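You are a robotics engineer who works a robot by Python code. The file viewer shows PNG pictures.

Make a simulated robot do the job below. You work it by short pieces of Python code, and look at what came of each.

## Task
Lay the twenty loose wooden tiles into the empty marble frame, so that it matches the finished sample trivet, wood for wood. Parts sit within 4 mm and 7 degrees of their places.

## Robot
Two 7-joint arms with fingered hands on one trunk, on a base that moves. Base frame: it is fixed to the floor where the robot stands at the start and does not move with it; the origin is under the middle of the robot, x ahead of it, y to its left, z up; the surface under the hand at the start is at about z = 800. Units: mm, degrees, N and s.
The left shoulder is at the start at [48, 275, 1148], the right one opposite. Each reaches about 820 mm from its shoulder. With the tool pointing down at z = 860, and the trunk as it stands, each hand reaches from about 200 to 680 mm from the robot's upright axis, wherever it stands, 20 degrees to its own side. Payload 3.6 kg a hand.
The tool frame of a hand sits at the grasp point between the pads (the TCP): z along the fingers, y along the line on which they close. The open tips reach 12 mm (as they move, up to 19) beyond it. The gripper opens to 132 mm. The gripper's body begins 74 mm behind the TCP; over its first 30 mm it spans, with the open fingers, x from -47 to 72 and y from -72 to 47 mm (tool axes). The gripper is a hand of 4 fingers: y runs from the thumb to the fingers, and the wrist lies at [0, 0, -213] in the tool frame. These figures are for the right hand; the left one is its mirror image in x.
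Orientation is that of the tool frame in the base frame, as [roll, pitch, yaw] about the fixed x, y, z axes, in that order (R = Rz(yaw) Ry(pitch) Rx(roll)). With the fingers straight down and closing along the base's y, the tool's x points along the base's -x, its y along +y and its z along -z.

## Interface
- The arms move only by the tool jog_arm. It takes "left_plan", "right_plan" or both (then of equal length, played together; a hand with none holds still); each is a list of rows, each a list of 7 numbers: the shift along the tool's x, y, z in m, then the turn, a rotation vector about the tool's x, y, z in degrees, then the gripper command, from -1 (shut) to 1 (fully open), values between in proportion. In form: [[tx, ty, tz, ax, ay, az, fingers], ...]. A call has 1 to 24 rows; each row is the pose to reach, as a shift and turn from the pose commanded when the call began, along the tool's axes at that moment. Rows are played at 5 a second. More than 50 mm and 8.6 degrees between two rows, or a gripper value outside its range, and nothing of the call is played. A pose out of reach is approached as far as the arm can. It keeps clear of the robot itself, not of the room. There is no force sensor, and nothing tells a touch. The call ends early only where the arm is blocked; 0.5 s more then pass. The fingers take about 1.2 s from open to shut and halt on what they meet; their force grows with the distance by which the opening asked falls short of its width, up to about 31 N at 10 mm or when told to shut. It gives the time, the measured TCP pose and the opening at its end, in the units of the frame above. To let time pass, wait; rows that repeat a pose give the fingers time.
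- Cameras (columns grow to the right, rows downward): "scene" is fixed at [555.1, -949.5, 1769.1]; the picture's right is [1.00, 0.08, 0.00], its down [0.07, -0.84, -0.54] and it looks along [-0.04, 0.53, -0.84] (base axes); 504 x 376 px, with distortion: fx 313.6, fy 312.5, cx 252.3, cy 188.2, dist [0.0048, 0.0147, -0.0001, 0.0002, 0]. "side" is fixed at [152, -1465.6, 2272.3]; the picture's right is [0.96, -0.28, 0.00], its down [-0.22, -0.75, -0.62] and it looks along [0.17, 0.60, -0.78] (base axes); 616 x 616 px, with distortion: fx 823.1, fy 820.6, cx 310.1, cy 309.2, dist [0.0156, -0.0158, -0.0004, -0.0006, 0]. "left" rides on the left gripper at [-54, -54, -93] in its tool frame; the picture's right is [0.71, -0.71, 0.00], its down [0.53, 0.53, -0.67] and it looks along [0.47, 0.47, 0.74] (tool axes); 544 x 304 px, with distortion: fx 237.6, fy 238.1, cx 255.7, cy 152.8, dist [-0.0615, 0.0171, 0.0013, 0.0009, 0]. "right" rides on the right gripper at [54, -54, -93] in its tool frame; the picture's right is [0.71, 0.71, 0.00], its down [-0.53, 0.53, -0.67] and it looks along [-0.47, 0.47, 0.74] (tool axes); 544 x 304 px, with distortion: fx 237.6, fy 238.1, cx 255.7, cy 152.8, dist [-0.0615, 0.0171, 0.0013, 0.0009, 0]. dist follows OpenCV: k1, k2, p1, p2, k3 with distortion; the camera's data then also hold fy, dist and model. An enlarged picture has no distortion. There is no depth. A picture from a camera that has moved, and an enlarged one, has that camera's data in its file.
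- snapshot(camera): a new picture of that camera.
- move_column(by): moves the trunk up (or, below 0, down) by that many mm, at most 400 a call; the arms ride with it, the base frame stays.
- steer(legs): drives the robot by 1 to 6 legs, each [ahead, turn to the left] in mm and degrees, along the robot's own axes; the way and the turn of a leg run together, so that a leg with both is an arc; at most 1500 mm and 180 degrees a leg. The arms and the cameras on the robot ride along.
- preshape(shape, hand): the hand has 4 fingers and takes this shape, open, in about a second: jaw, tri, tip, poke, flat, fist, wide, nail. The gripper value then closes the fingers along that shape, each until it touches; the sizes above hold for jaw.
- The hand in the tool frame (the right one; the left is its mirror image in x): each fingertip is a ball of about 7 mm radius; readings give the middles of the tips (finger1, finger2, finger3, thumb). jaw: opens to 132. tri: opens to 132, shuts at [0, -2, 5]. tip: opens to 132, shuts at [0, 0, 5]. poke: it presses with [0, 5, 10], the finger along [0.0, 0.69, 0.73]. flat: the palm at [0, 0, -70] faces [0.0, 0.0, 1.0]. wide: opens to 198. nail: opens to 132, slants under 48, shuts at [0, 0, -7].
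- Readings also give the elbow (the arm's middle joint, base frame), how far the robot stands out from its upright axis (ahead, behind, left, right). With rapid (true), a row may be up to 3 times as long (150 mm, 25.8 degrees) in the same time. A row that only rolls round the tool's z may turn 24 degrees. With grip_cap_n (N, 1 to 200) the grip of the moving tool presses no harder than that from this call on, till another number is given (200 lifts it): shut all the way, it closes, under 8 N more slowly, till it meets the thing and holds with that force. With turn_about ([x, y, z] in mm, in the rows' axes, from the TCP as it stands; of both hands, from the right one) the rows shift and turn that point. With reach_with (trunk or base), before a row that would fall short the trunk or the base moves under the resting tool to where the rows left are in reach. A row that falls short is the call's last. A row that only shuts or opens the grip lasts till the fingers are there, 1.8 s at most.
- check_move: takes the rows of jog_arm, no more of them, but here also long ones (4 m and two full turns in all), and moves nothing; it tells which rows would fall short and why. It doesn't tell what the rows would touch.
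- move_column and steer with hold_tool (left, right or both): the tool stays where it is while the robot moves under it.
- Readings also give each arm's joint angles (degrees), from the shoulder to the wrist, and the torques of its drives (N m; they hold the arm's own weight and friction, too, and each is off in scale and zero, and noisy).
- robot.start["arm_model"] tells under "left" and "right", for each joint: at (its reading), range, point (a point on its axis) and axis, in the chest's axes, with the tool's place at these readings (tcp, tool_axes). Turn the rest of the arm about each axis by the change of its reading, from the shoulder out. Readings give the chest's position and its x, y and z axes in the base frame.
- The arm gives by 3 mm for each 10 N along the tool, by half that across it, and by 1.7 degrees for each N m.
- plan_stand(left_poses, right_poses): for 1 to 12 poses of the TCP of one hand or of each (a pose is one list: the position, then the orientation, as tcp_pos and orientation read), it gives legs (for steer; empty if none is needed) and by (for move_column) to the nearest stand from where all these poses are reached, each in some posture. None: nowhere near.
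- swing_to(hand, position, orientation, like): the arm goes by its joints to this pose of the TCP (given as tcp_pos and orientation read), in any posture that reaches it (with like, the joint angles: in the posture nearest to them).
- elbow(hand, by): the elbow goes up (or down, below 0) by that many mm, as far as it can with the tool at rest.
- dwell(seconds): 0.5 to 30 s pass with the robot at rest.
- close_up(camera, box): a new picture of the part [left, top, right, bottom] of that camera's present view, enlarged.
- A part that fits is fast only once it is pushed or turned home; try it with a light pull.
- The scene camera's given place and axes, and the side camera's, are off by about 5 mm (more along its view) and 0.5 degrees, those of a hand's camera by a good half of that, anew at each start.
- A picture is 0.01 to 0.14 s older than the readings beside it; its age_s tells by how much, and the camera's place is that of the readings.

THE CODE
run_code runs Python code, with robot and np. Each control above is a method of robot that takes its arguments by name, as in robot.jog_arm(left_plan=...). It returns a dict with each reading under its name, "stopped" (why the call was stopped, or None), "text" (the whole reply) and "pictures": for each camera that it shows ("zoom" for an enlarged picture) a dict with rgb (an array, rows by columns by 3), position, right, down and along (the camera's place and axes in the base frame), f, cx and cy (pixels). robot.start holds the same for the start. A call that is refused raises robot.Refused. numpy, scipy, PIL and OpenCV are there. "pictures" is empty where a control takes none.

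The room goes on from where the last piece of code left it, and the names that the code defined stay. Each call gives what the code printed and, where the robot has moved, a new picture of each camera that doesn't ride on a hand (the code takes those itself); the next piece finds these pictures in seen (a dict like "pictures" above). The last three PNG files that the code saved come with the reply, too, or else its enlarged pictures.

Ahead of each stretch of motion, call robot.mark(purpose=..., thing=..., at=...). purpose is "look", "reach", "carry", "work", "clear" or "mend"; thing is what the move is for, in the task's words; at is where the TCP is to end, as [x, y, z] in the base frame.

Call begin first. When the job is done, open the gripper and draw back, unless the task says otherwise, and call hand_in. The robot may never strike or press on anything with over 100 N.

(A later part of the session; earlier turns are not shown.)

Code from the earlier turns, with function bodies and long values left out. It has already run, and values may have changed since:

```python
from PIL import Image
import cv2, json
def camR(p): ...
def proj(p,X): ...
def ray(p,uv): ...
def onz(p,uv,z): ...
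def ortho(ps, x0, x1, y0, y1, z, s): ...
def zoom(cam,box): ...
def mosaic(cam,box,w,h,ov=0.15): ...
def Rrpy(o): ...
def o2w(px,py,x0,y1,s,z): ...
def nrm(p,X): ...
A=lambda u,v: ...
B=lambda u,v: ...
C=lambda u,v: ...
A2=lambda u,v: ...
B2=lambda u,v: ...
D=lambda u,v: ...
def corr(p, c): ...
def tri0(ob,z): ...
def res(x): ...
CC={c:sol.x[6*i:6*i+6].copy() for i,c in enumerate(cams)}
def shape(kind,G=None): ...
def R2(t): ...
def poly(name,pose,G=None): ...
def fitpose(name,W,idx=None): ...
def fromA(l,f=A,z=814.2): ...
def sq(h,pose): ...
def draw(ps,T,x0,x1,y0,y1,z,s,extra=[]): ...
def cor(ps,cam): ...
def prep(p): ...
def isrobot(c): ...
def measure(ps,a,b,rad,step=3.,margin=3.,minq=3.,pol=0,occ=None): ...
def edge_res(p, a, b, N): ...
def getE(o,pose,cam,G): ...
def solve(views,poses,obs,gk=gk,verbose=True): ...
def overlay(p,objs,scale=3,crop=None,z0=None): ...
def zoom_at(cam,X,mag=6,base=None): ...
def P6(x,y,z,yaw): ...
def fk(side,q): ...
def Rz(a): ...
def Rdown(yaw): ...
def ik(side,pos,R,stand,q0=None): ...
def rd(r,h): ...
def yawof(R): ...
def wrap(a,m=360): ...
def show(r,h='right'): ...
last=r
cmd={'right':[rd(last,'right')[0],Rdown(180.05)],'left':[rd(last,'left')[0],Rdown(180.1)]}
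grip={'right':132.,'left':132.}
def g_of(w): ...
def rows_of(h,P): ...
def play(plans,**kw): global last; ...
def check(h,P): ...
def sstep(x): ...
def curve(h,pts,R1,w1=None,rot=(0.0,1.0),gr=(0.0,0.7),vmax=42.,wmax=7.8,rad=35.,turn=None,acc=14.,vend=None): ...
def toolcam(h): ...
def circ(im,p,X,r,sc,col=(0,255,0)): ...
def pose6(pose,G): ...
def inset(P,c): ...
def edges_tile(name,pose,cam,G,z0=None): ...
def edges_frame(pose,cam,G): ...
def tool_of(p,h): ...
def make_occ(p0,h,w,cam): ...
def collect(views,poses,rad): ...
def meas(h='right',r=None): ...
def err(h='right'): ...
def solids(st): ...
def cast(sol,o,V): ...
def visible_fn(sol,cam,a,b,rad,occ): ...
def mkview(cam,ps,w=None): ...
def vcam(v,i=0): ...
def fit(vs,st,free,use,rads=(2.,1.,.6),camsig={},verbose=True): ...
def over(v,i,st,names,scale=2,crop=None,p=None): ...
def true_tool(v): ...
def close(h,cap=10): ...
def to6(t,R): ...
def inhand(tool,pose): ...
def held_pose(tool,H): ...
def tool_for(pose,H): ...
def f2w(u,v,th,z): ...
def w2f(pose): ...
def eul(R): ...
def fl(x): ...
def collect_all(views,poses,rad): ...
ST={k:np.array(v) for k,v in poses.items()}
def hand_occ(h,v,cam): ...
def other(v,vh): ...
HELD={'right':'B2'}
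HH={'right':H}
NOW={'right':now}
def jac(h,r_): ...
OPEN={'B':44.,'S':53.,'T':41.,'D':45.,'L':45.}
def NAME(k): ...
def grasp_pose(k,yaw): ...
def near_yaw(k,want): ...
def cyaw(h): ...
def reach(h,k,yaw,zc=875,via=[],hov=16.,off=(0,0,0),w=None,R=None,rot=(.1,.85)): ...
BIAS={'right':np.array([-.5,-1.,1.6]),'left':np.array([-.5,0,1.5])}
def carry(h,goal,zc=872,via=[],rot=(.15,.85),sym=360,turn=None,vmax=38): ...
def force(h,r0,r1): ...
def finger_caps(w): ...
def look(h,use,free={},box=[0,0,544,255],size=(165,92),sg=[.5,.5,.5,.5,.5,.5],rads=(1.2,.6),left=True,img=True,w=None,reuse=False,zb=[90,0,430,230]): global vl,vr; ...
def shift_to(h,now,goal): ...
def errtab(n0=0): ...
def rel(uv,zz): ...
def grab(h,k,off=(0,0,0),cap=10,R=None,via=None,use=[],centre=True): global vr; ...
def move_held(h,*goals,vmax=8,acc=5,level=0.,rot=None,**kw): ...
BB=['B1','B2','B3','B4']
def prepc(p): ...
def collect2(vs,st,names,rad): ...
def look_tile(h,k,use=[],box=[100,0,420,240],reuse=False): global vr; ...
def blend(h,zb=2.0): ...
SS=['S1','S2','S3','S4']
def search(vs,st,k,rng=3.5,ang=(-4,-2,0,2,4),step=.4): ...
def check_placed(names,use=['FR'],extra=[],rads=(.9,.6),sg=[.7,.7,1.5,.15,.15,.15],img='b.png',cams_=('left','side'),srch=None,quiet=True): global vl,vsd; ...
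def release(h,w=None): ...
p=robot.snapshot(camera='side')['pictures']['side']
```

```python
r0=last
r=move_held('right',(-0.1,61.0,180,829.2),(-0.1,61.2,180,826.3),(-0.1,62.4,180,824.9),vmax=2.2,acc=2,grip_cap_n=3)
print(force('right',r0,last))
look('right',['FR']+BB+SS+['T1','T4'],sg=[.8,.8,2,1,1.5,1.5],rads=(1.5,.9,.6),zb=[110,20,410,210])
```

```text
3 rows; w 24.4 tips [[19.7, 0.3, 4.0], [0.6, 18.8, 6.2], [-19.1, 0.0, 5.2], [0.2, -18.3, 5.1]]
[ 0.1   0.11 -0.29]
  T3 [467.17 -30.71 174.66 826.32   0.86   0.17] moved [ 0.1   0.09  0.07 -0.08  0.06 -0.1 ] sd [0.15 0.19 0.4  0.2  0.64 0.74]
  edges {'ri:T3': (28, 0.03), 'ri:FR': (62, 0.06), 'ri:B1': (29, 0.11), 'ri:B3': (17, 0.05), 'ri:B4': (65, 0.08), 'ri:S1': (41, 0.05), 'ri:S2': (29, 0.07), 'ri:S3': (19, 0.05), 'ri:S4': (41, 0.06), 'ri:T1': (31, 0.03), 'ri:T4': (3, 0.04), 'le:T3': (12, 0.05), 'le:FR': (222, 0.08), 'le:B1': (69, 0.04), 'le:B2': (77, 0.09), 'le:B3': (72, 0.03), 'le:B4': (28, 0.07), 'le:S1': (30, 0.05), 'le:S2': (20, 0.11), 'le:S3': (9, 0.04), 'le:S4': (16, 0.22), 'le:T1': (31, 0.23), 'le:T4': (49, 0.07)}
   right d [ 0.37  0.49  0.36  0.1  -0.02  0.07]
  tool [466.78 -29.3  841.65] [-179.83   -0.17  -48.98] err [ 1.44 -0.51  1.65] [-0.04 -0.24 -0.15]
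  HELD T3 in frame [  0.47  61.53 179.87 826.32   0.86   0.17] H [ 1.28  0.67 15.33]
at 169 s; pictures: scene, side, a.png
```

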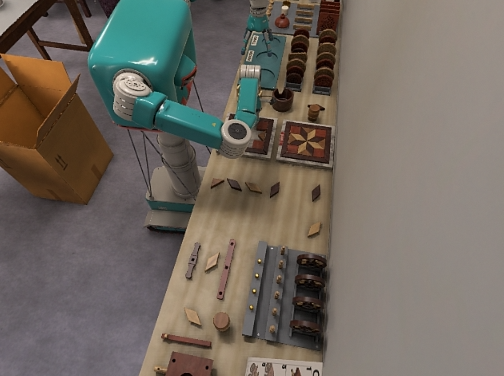

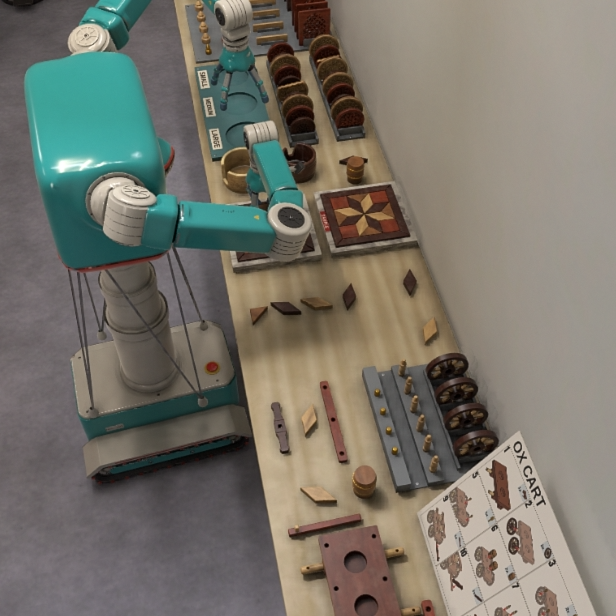

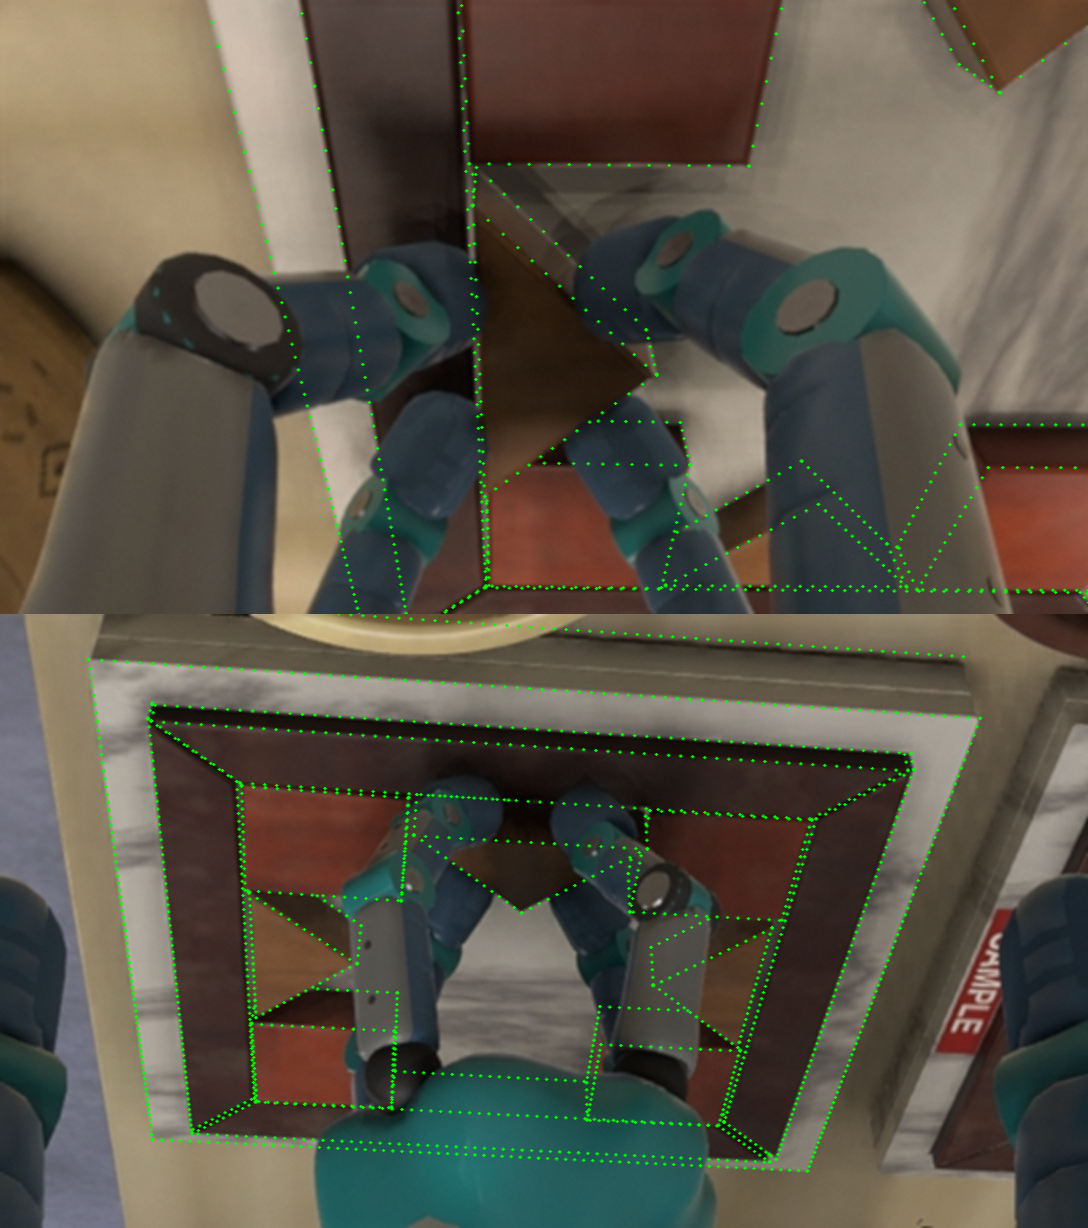

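```python
def nudge(h,du,dv,dz,n=2,**kw):
    p,R=cmd[h]; d=np.r_[R2(ST['FR'][2])@[du,dv],dz]
    r=play({h:[(p+d*(i+1)/n,R,grip[h]) for i in range(n)]},**kw)
    if HELD.get(h):
        ST[HELD[h]][:2]+=d[:2]; ST[HELD[h]][3]+=dz
    NOW[h]=(NOW[h][0]+d,NOW[h][1]); return r
r0=last
nudge('right',-0.4,1.0,-1.6)
print(force('right',r0,last))
look('right',['FR']+BB+SS+['T1','T4'],sg=[.8,.8,2,1,1.5,1.5],rads=(1.5,.9,.6),zb=[110,20,410,210],img=False)
q=w2f(ST['T3'])
if q[3]<826 and abs(q[0])<1.4 and q[1]<63.2:
    release('right')
    check_placed(['T3'],use=['FR']+BB,cams_=('left',))
```

```text
[-0.27 -0.26 -0.23]
  T3 [466.81 -29.8  174.66 824.61   0.48   0.5 ] moved [ 0.11  0.07  0.01  0.07 -0.4   0.34] sd [0.19 0.13 0.23 0.19 0.59 0.64]
  edges {'ri:T3': (39, 0.05), 'ri:FR': (63, 0.07), 'ri:B1': (31, 0.11), 'ri:B3': (18, 0.03), 'ri:B4': (63, 0.07), 'ri:S1': (43, 0.05), 'ri:S2': (29, 0.1), 'ri:S3': (20, 0.05), 'ri:S4': (42, 0.06), 'ri:T1': (30, 0.04), 'ri:T4': (2, 0.03), 'le:T3': (12, 0.04), 'le:FR': (222, 0.08), 'le:B1': (69, 0.04), 'le:B2': (77, 0.08), 'le:B3': (70, 0.02), 'le:B4': (26, 0.08), 'le:S1': (29, 0.05), 'le:S2': (20, 0.07), 'le:S3': (8, 0.04), 'le:S4': (17, 0.17), 'le:T1': (32, 0.22), 'le:T4': (49, 0.07)}
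   right d [0.8  1.2  0.41 0.12 0.02 0.08]
  tool [466.3  -28.46 839.87] [-179.82   -0.16  -48.99] err [ 1.27 -0.71  1.47] [-0.03 -0.24 -0.15]
  HELD T3 in frame [  0.03  62.4  179.87 824.61   0.48   0.5 ] H [ 1.3   0.54 15.25]
t 171.3 w 29.4 [[22.0, 0.5, 5.0], [-0.3, 22.3, 6.2], [-21.7, 0.1, 5.5], [0.0, -21.0, 4.8]]
  PLACED T3 [  -0.57   62.37 -179.99  814.67    0.      0.  ]
at 171 s; pictures: scene, side, c.png, b.png
```

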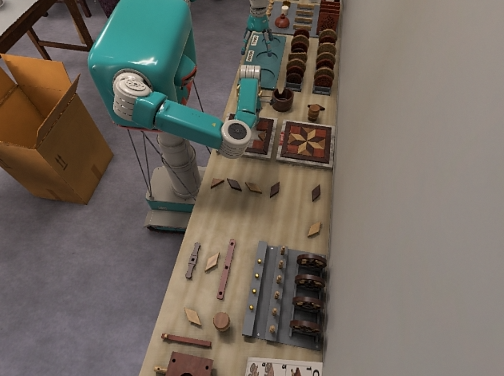

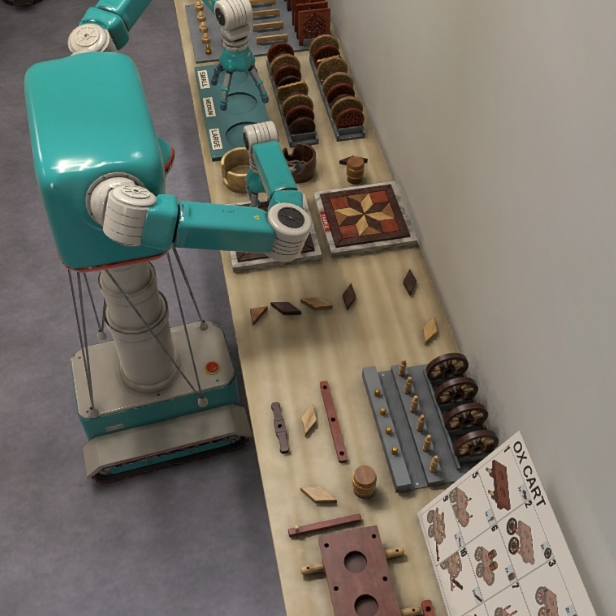

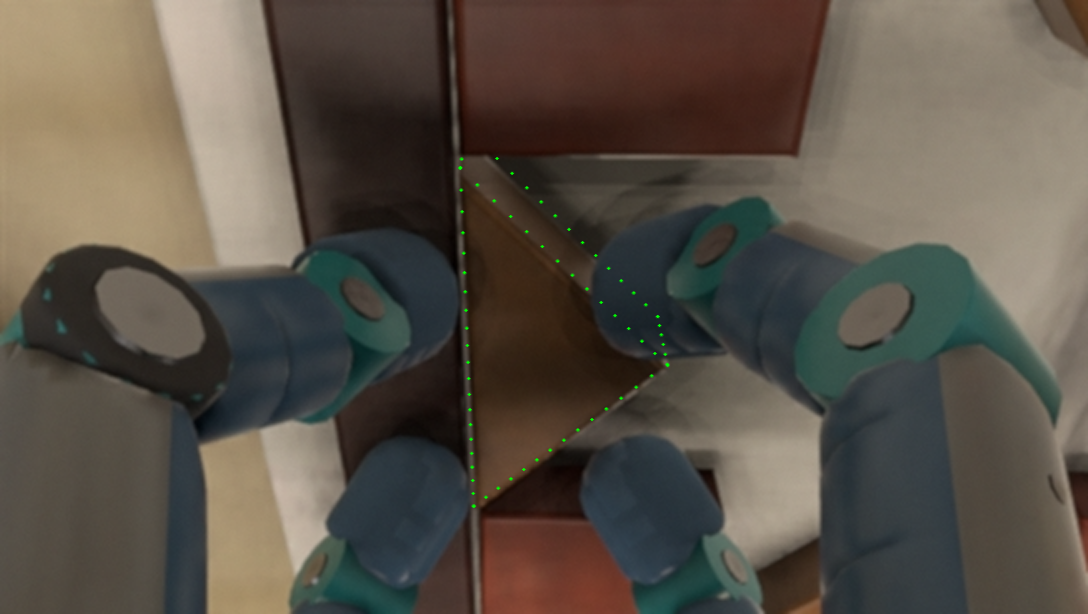

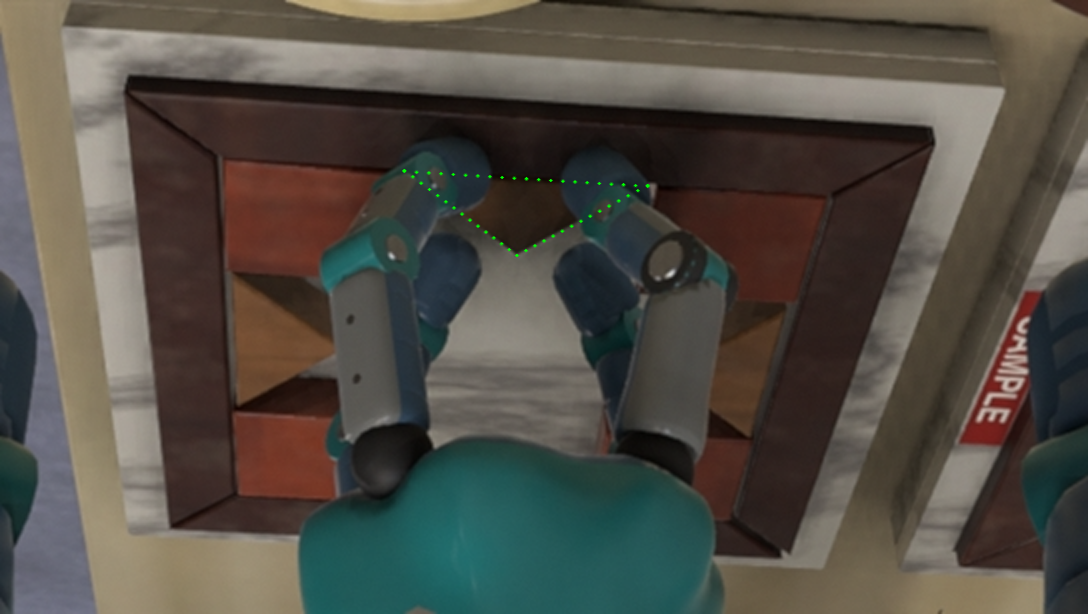

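```python
def reach_plan(h,k,yaw,zc=875,via=[],hov=16.,off=(0,0,0),w=None,R=None,rot=(.1,.85)):
    g,R_=grasp_pose(k,yaw); R=R_ if R is None else R; g=g+off; p0=cmd[h][0]
    t=g+[0,0,hov]-BIAS[h]; y0=cyaw(h)
    return curve(h,[[p0[0],p0[1],max(zc,p0[2]+1)]]+via+[[t[0],t[1],zc],t],R,w or OPEN[k[0]],rad=30,turn=yaw-y0,rot=rot,gr=(.15,.6),vend=5)
y=near_yaw('T2',354.5); print(y)
P=reach_plan('right','T2',y,zc=860,hov=17); print(len(P)); print(check('right',P))
```

```text
354.5289702892537
14
every row is in reach
right fingertips at the last pose, as now bent (base frame): [[389.0, -331.0, 829.0], [365.0, -351.0, 828.0], [346.0, -327.0, 829.0], [369.0, -308.0, 829.0]]
at 171 s; pictures: scene, side
```

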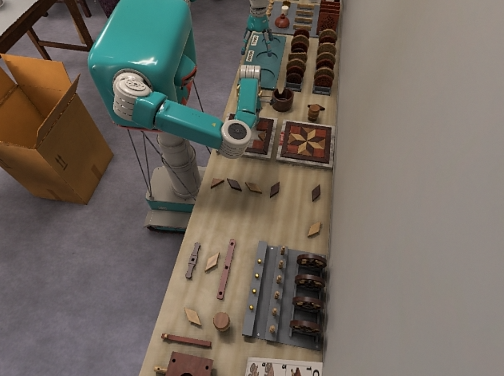

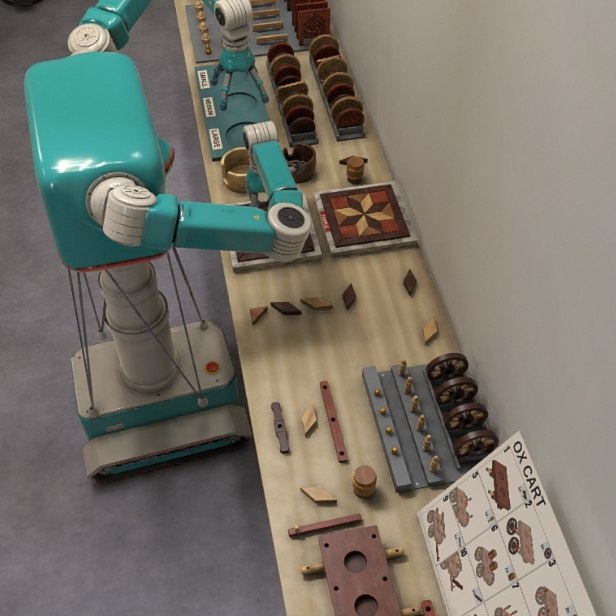

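```python
r=reach('right','T2',y,zc=860,hov=17)
look_tile('right','T2',use=[])
check_placed(['T3','T1','T4']+SS,use=['FR']+BB,srch=[])
```

```text
14 rows
t 174.4 stop None right tcp [366.4, -329.8, 835.5] [-179.9, 0.2, -5.5] w 40.9 q [19.5, 74.9, -30.0, 142.2, -108.5, 93.2, -21.0]
   tips [[26.6, 0.4, 5.3], [0.0, 26.5, 5.1], [-26.7, 0.3, 4.9], [0.5, -27.7, 5.2]] base [95.4, -6.0, 0.1] chest [105.6, 0.4, 1122.8]
  T2 [ 367.93 -328.51   39.67] moved [ 1.04 -0.2   0.14] sd [0.4  0.4  0.18]
  edges {'ri:T2': (66, 0.05)}
   right d [-0.46  0.55 -0.03 -0.04 -0.04 -0.01]
  tool [ 367.28 -328.12  836.23] [179.94   0.19  -5.66] err [0.06 0.97 3.23]
  PLACED T3 [  -0.69   62.32 -179.48  814.72   -0.      0.03]
  PLACED T1 [ 60.22  -1.52  90.39 814.56  -0.04  -0.01]
  PLACED T4 [-61.27   1.05 -89.91 814.82  -0.03  -0.01]
  PLACED S1 [-51.61 -51.05   0.68 814.78  -0.04  -0.04]
  PLACED S2 [ 50.96  51.47   0.1  814.67   0.01  -0.07]
  PLACED S3 [-51.23  51.04  -0.37 814.87  -0.06  -0.06]
  PLACED S4 [ 50.25 -51.96  90.28 814.92  -0.18   0.13]
at 174 s; pictures: scene, side, a.png, b.png
```

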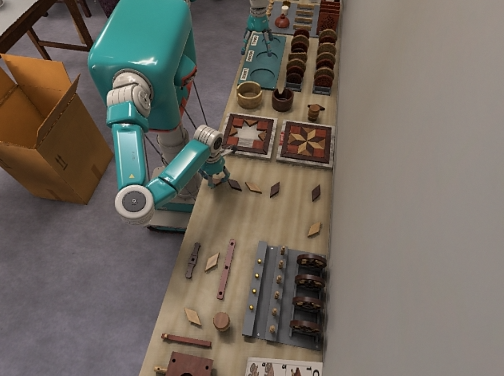

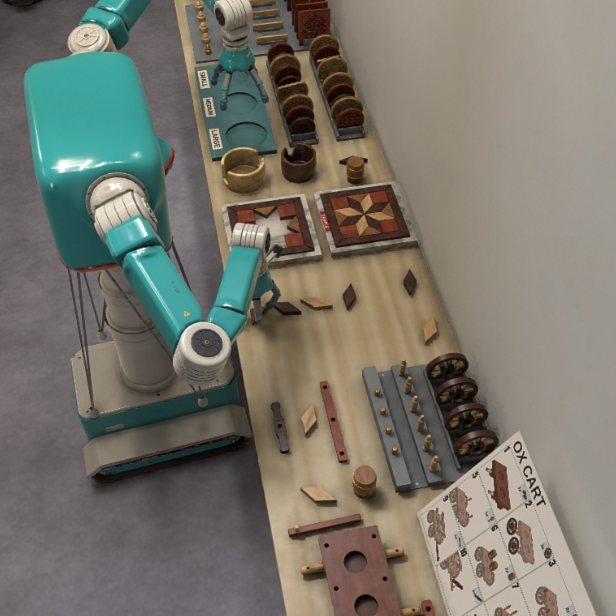

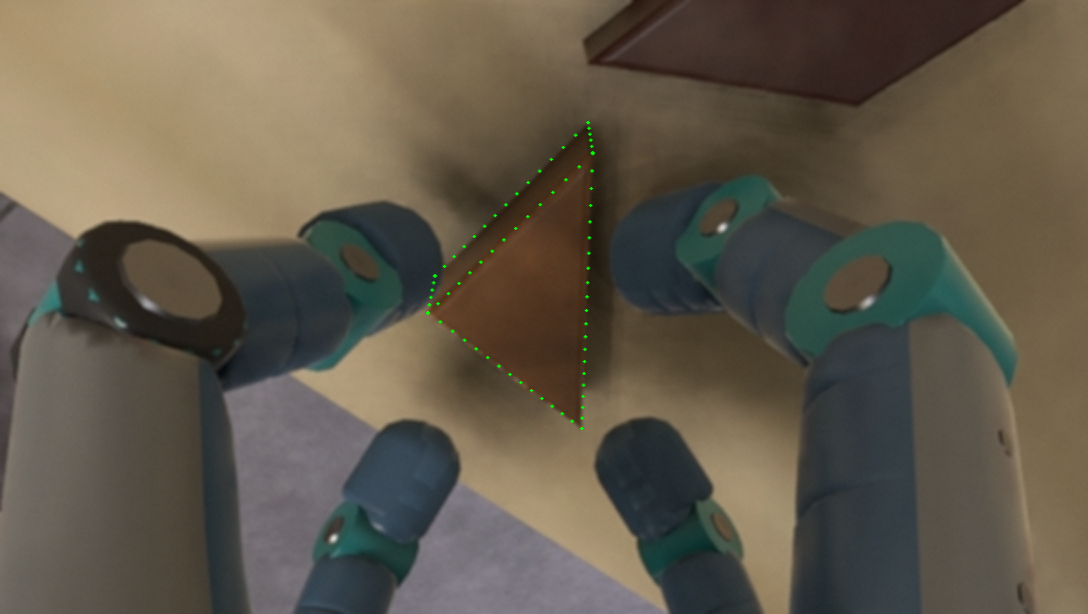

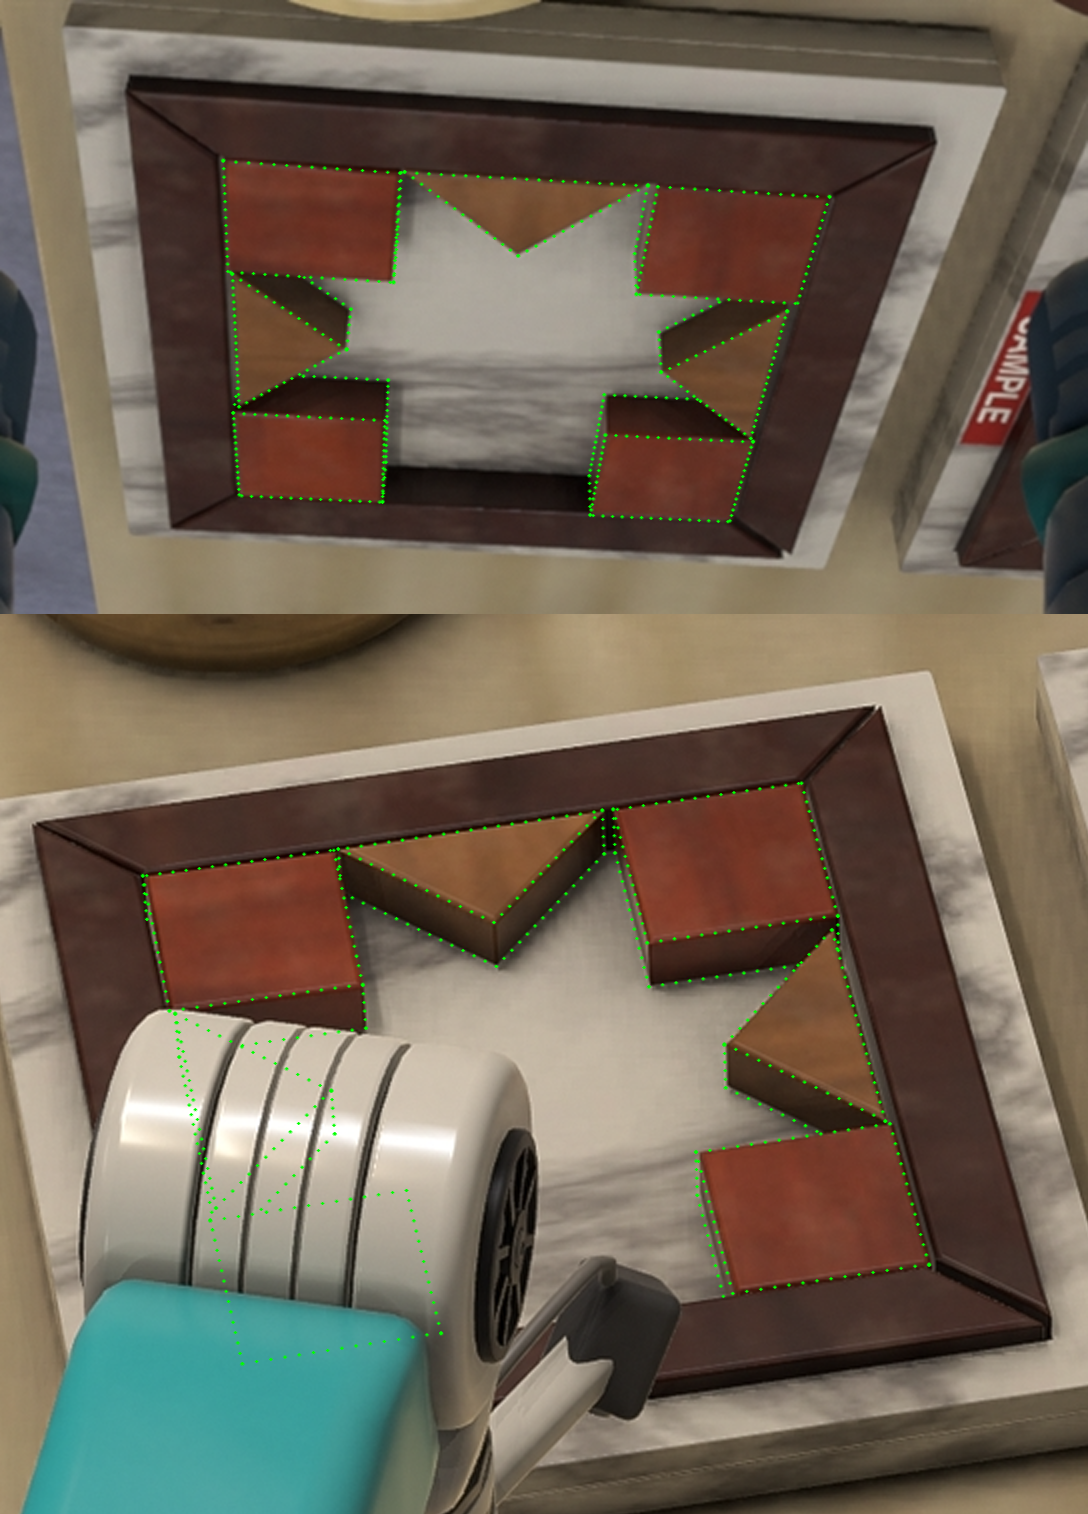

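```python
blend('right',1.6); print(NOW['right'][0]); grab('right','T2',cap=5)
```

```text
[ 367.28 -328.12  835.69]
4 rows; at grasp [ 0.55  0.27 -1.55]
t 176.9 stop None right tcp [367.8, -329.9, 816.3] [179.8, 0.2, -5.1] w 24.2 q [18.3, 73.3, -32.5, 140.4, -112.3, 91.9, -22.7]
   tips [[18.2, -0.2, 4.2], [0.3, 17.4, 4.5], [-20.4, 0.1, 5.3], [0.8, -19.3, 5.0]] base [95.4, -6.0, 0.1] chest [105.6, 0.5, 1122.8]
  T2 [ 367.83 -327.94   39.73  802.01   -0.05    0.01] moved [-1.01  0.08  0.06  0.01 -0.05  0.01] sd [0.48 0.48 0.24 0.1  0.19 0.2 ]
  edges {'ri:T2': (40, 0.09)}
   right d [ 0.14 -0.29  0.1   0.03  0.01 -0.  ]
  H [-2.18 -0.46 14.09] tool [ 370.   -328.56  816.1 ]
at 177 s; pictures: scene, side, b.png
```

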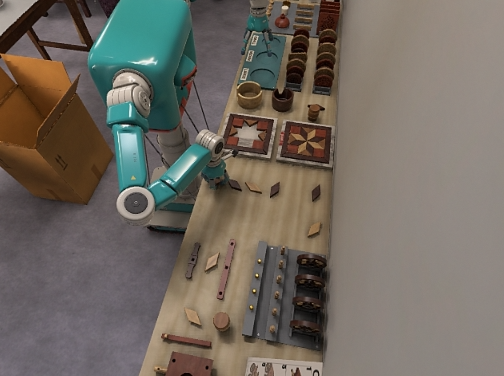

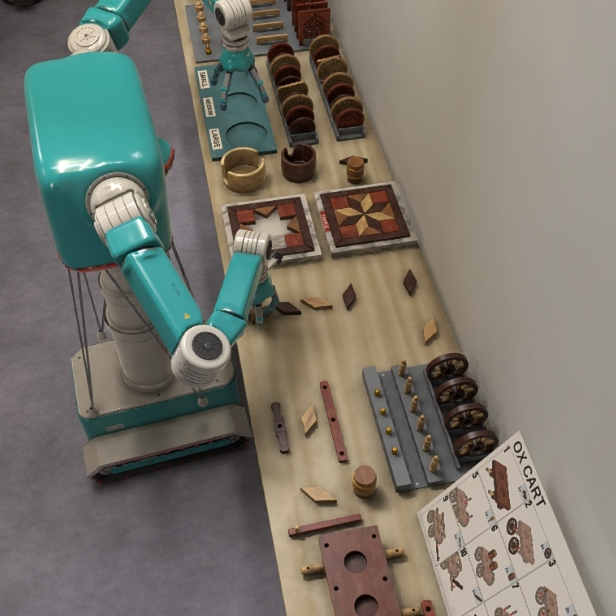

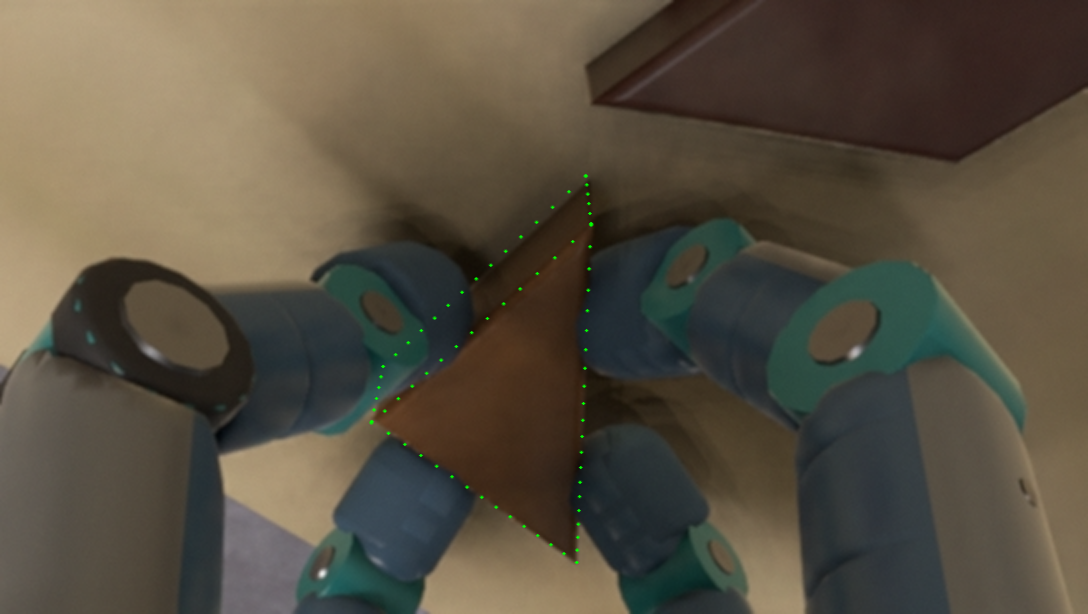

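```python
r=carry('right',(-0.6,-60.3,0,831.2),zc=858)
look('right',['FR']+BB+SS+['T1','T3','T4'],sg=[.8,.8,2,1,1.5,1.5],rads=(1.5,.9,.6),zb=[110,20,410,210])
```

```text
13 rows, yaw 309.94108123101404
t 180.0 stop None right tcp [456.9, -155.1, 844.5] [179.9, 0.0, -50.0] w 24.7 q [57.7, 43.9, -58.5, 121.4, -108.4, 99.4, 42.6]
   tips [[18.2, -0.2, 4.2], [-0.2, 19.5, 4.7], [-20.4, 0.1, 5.3], [0.0, -17.5, 5.1]] base [95.4, -6.0, 0.1] chest [105.6, -0.1, 1121.9]
  T2 [ 455.5  -153.21   -5.84  830.45    1.33    1.72] moved [-0.38 -0.45 -0.54 -0.25  1.33  1.91] sd [0.17 0.13 0.28 0.11 0.55 0.62]
  edges {'ri:T2': (45, 0.14), 'ri:FR': (53, 0.1), 'ri:B1': (28, 0.04), 'ri:B3': (19, 0.08), 'ri:B4': (28, 0.09), 'ri:S1': (22, 0.13), 'ri:S2': (40, 0.07), 'ri:S3': (24, 0.12), 'ri:S4': (37, 0.14), 'ri:T1': (29, 0.05), 'ri:T3': (58, 0.09), 'ri:T4': (9, 0.09), 'le:T2': (18, 0.07), 'le:FR': (236, 0.07), 'le:B1': (74, 0.04), 'le:B2': (77, 0.04), 'le:B3': (80, 0.03), 'le:B4': (60, 0.08), 'le:S1': (59, 0.07), 'le:S2': (43, 0.05), 'le:S3': (29, 0.02), 'le:S4': (62, 0.09), 'le:T1': (63, 0.11), 'le:T3': (35, 0.04), 'le:T4': (61, 0.05)}
   right d [ 1.01  0.95  0.72  0.05 -0.07  0.07]
  tool [ 456.91 -154.75  844.78] [-179.95    0.02  -50.14] err [ 1.08 -0.83  1.09] [ 0.01 -0.19 -0.09]
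  HELD T2 in frame [ -0.03 -61.53  -0.63 830.45   1.33   1.72] H [-2.08  0.11 14.33]
at 180 s; pictures: scene, side, a.png
```

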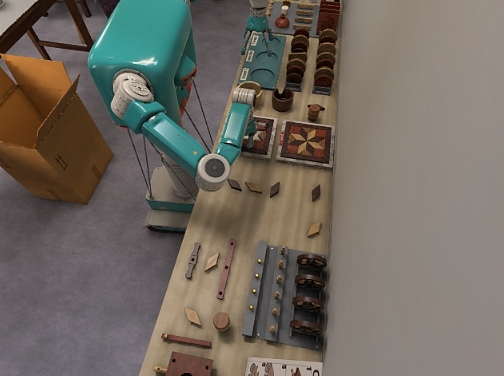

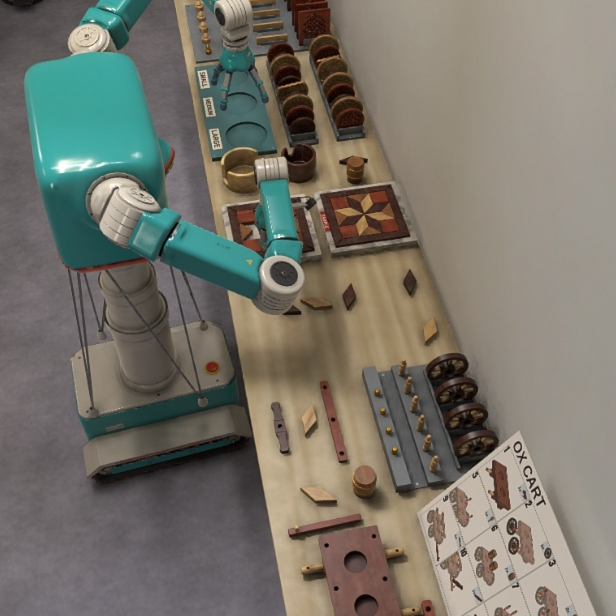

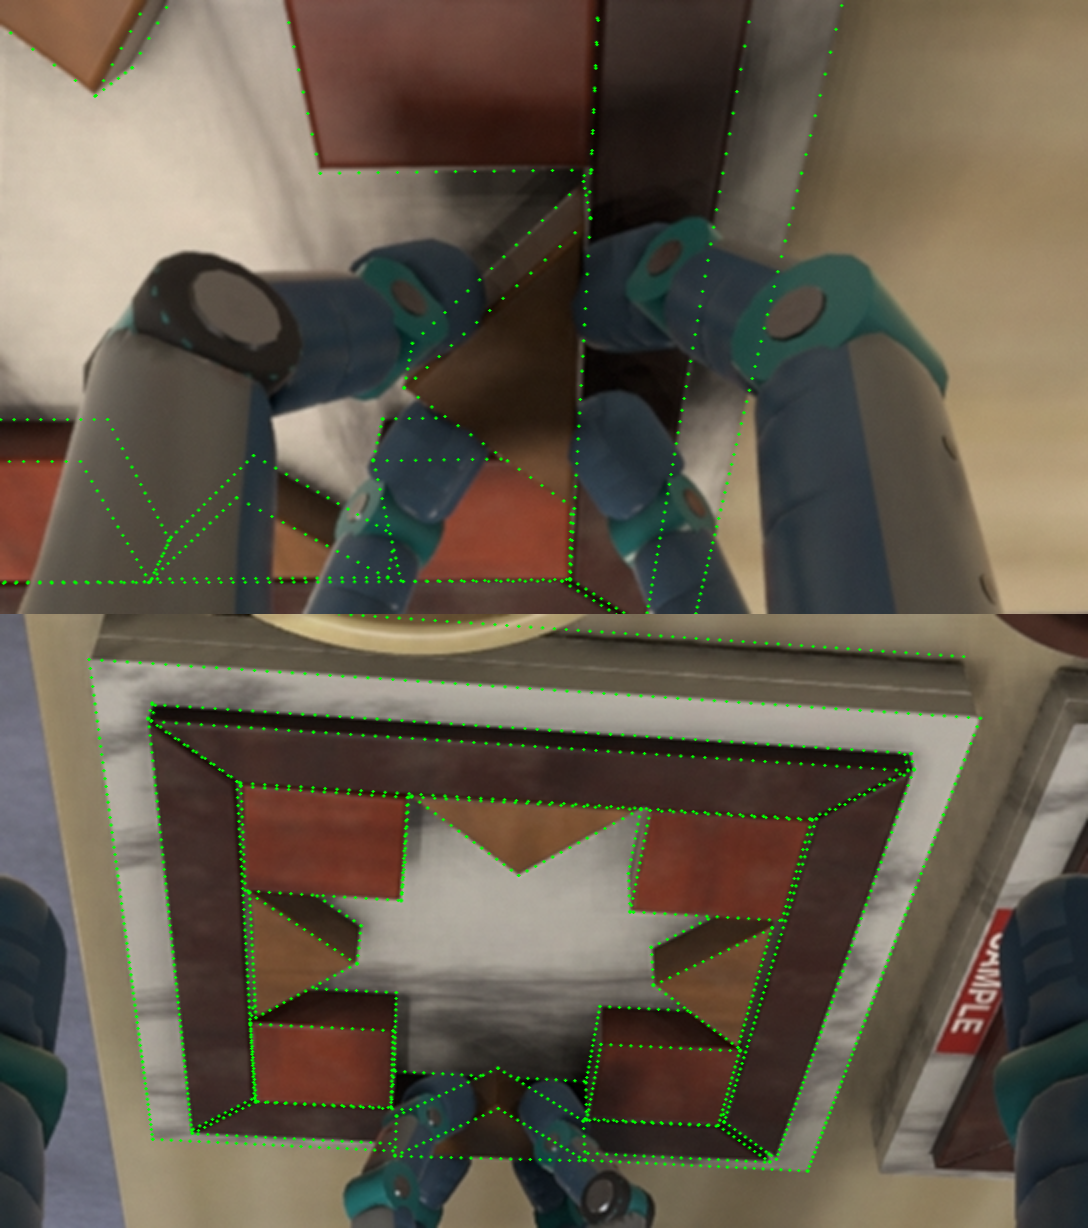

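```python
r0=last
nudge('right',-0.4,-0.2,-5.0,n=4,grip_cap_n=3)
print(force('right',r0,last))
look('right',['FR']+BB+SS+['T1','T3','T4'],sg=[.8,.8,2,1,1.5,1.5],rads=(1.5,.9,.6),zb=[110,20,410,210])
```

```text
[ 0.35  0.01 -0.9 ]
  T2 [ 453.86 -153.6    -5.58  825.92    1.03    1.63] moved [ 0.17 -0.06  0.2   0.12 -0.31 -0.08] sd [0.22 0.17 0.29 0.22 0.84 0.65]
  edges {'ri:T2': (47, 0.05), 'ri:FR': (48, 0.11), 'ri:B1': (28, 0.06), 'ri:B3': (16, 0.08), 'ri:B4': (29, 0.07), 'ri:S1': (22, 0.16), 'ri:S2': (36, 0.07), 'ri:S3': (21, 0.12), 'ri:S4': (35, 0.19), 'ri:T1': (33, 0.05), 'ri:T3': (64, 0.11), 'ri:T4': (10, 0.09), 'le:T2': (13, 0.05), 'le:FR': (238, 0.07), 'le:B1': (74, 0.04), 'le:B2': (77, 0.04), 'le:B3': (80, 0.04), 'le:B4': (52, 0.07), 'le:S1': (55, 0.06), 'le:S2': (43, 0.05), 'le:S3': (29, 0.02), 'le:S4': (60, 0.08), 'le:T1': (63, 0.1), 'le:T3': (35, 0.02), 'le:T4': (61, 0.05)}
   right d [ 1.89  1.    1.9   0.01 -0.04  0.12]
  tool [ 455.04 -155.07  840.1 ] [-179.93    0.02  -50.11] err [-0.37 -0.99  1.41] [ 0.02 -0.21 -0.05]
  HELD T2 in frame [ -1.63 -62.07  -0.37 825.92   1.03   1.63] H [-1.88 -0.02 14.19]
at 181 s; pictures: scene, side, a.png
```

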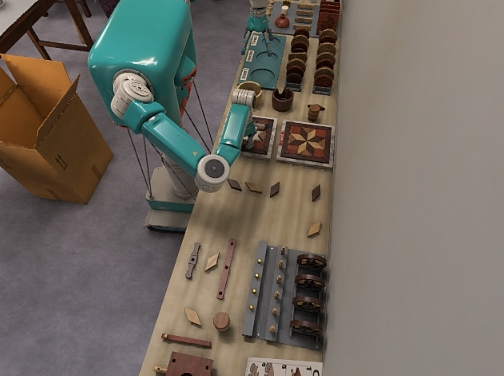

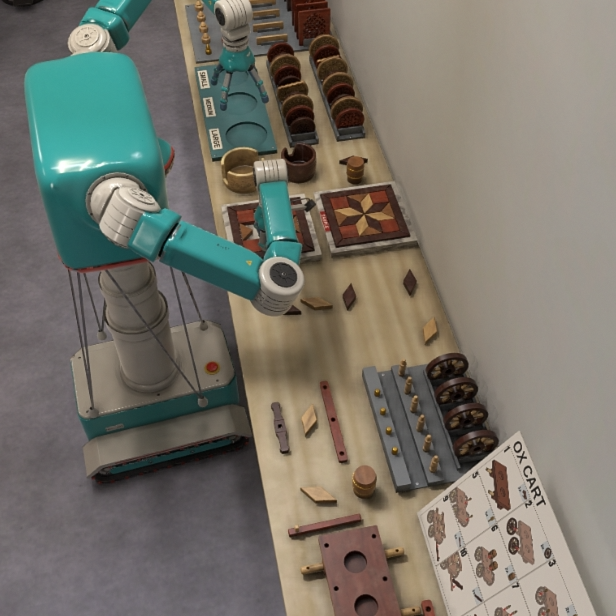

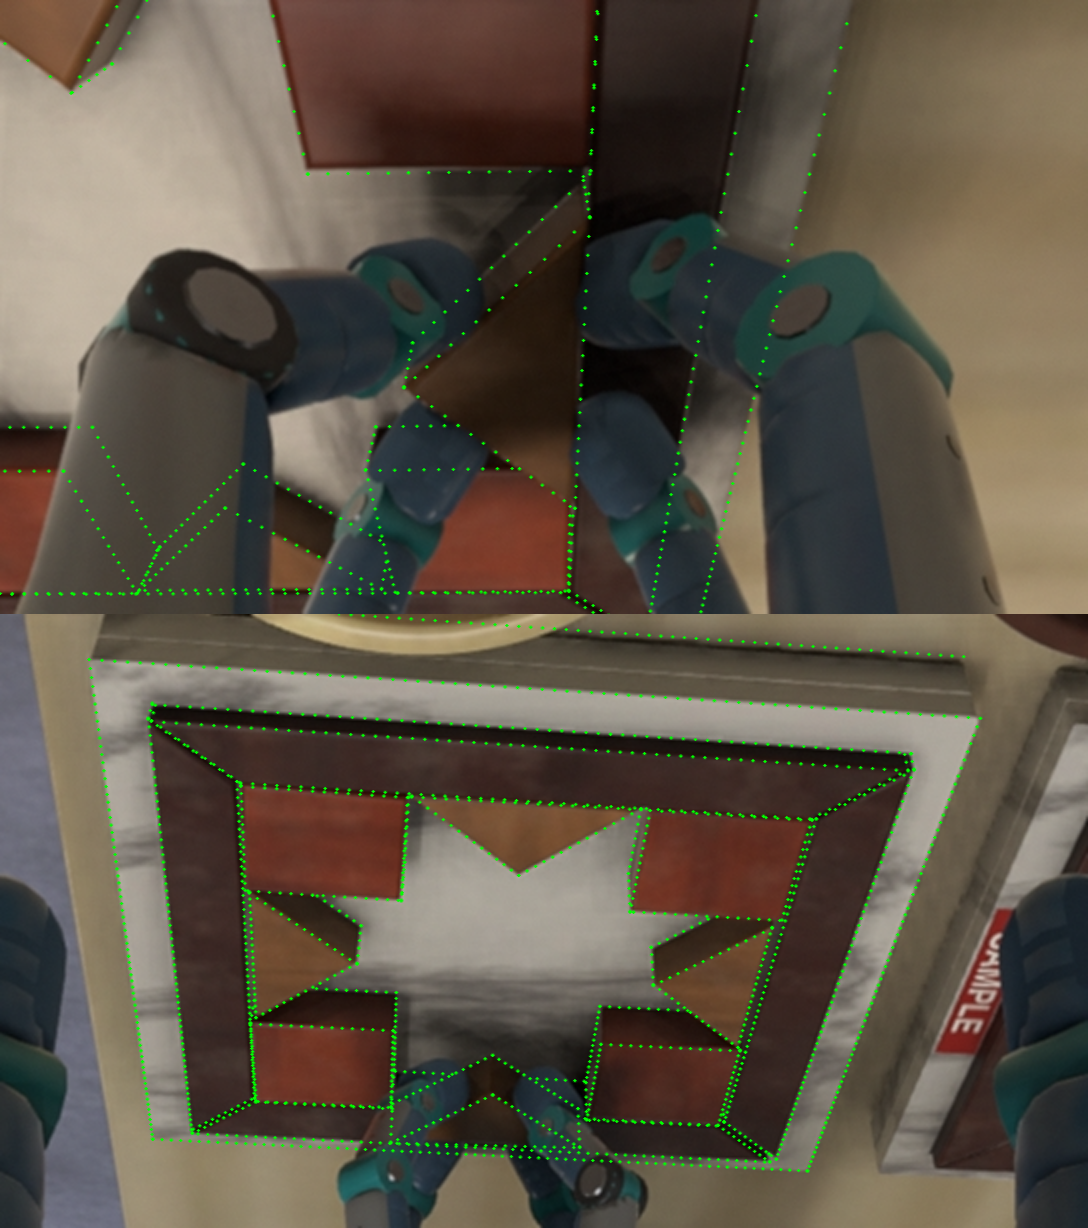

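```python
release('right')
check_placed(['T2'],use=['FR']+BB,cams_=('left',))
```

```text
t 182.4 w 29.7 [[21.4, 1.2, 5.5], [0.3, 21.1, 4.5], [-21.4, 0.6, 5.0], [-0.2, -21.1, 5.1]]
  PLACED T2 [ -0.93 -62.58  -0.32 814.69  -0.    -0.03]
at 182 s; pictures: scene, side, c.png, b.png
```

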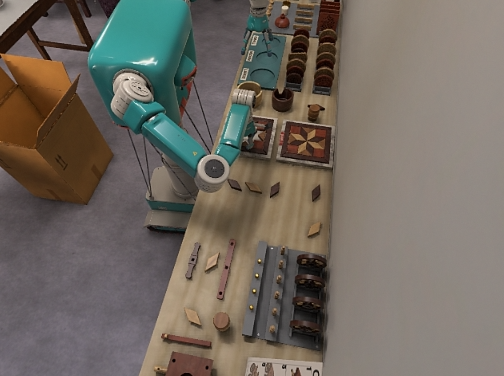

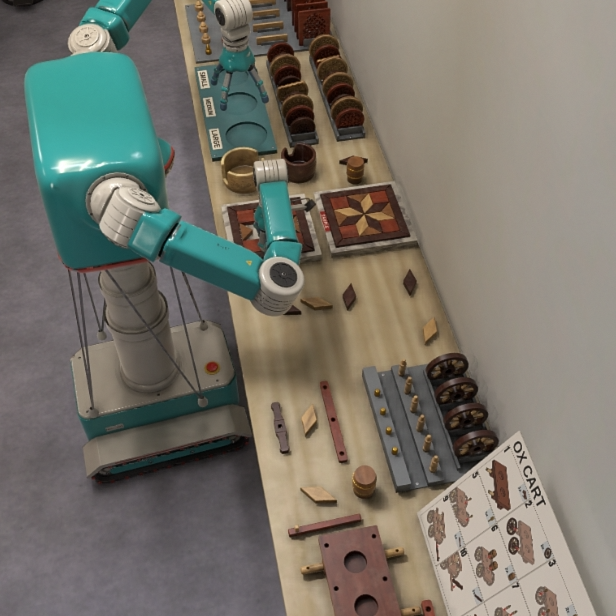

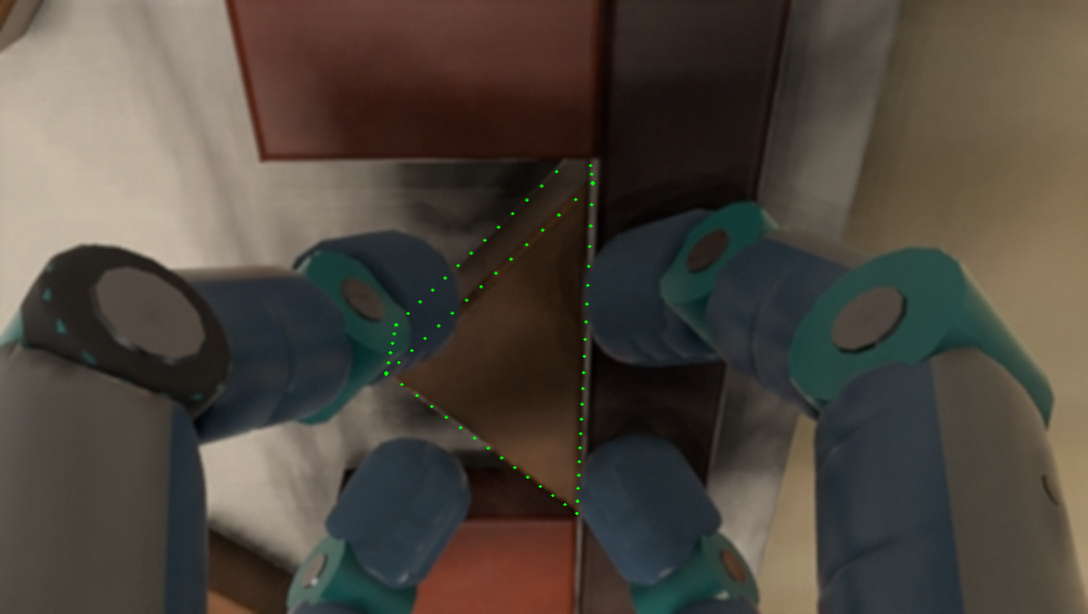

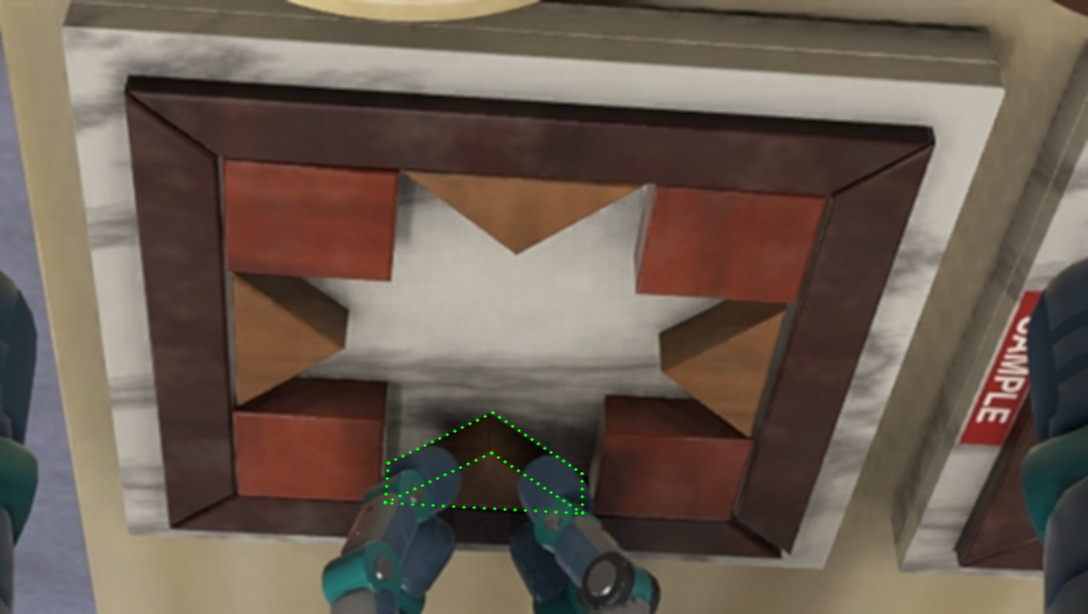

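```python
for w in (30,45,52): print(w,[(np.round(a,1).tolist(),np.round(b,1).tolist(),r) for a,b,r in finger_caps(w)][:4])
ps=[corr(p,CC['side']) for p in mosaic('side',[310,175,425,265],103,103)]
im=ortho(ps,580,820,-230,5,828.2,3.5); Image.fromarray(im).save('a.png')
ps=[corr(p,CC['side']) for p in mosaic('side',[360,240,480,360],103,103)]
im=ortho(ps,660,860,-540,-280,802,4); Image.fromarray(im).save('b.png')
p=zoom('scene',[185,75,311,169]); Image.fromarray(cv2.resize(p['rgb'],None,fx=2,fy=2,interpolation=cv2.INTER_CUBIC)).save('c.png')
```

```text
30 [([36, 0, -85], [45.5, 0.0, -36.0], 10.6), ([45.5, 0.0, -36.0], [34.6, 0.0, -10.0], 10.0), ([34.6, 0.0, -10.0], [22.0, 0.0, 5.0], 9.0), ([0, 36, -85], [0.0, 45.5, -36.0], 10.6)]
45 [([36, 0, -85], [48.4, 0.0, -36.1], 10.6), ([48.4, 0.0, -36.1], [40.5, 0.0, -10.3], 10.0), ([40.5, 0.0, -10.3], [29.5, 0.0, 5.0], 9.0), ([0, 36, -85], [0.0, 48.4, -36.1], 10.6)]
52 [([36, 0, -85], [49.1, 0.0, -36.4], 10.6), ([49.1, 0.0, -36.4], [42.6, 0.0, -10.7], 10.0), ([42.6, 0.0, -10.7], [33.0, 0.0, 5.0], 9.0), ([0, 36, -85], [0.0, 49.1, -36.4], 10.6)]
at 182 s; pictures: a.png, b.png, c.png
```

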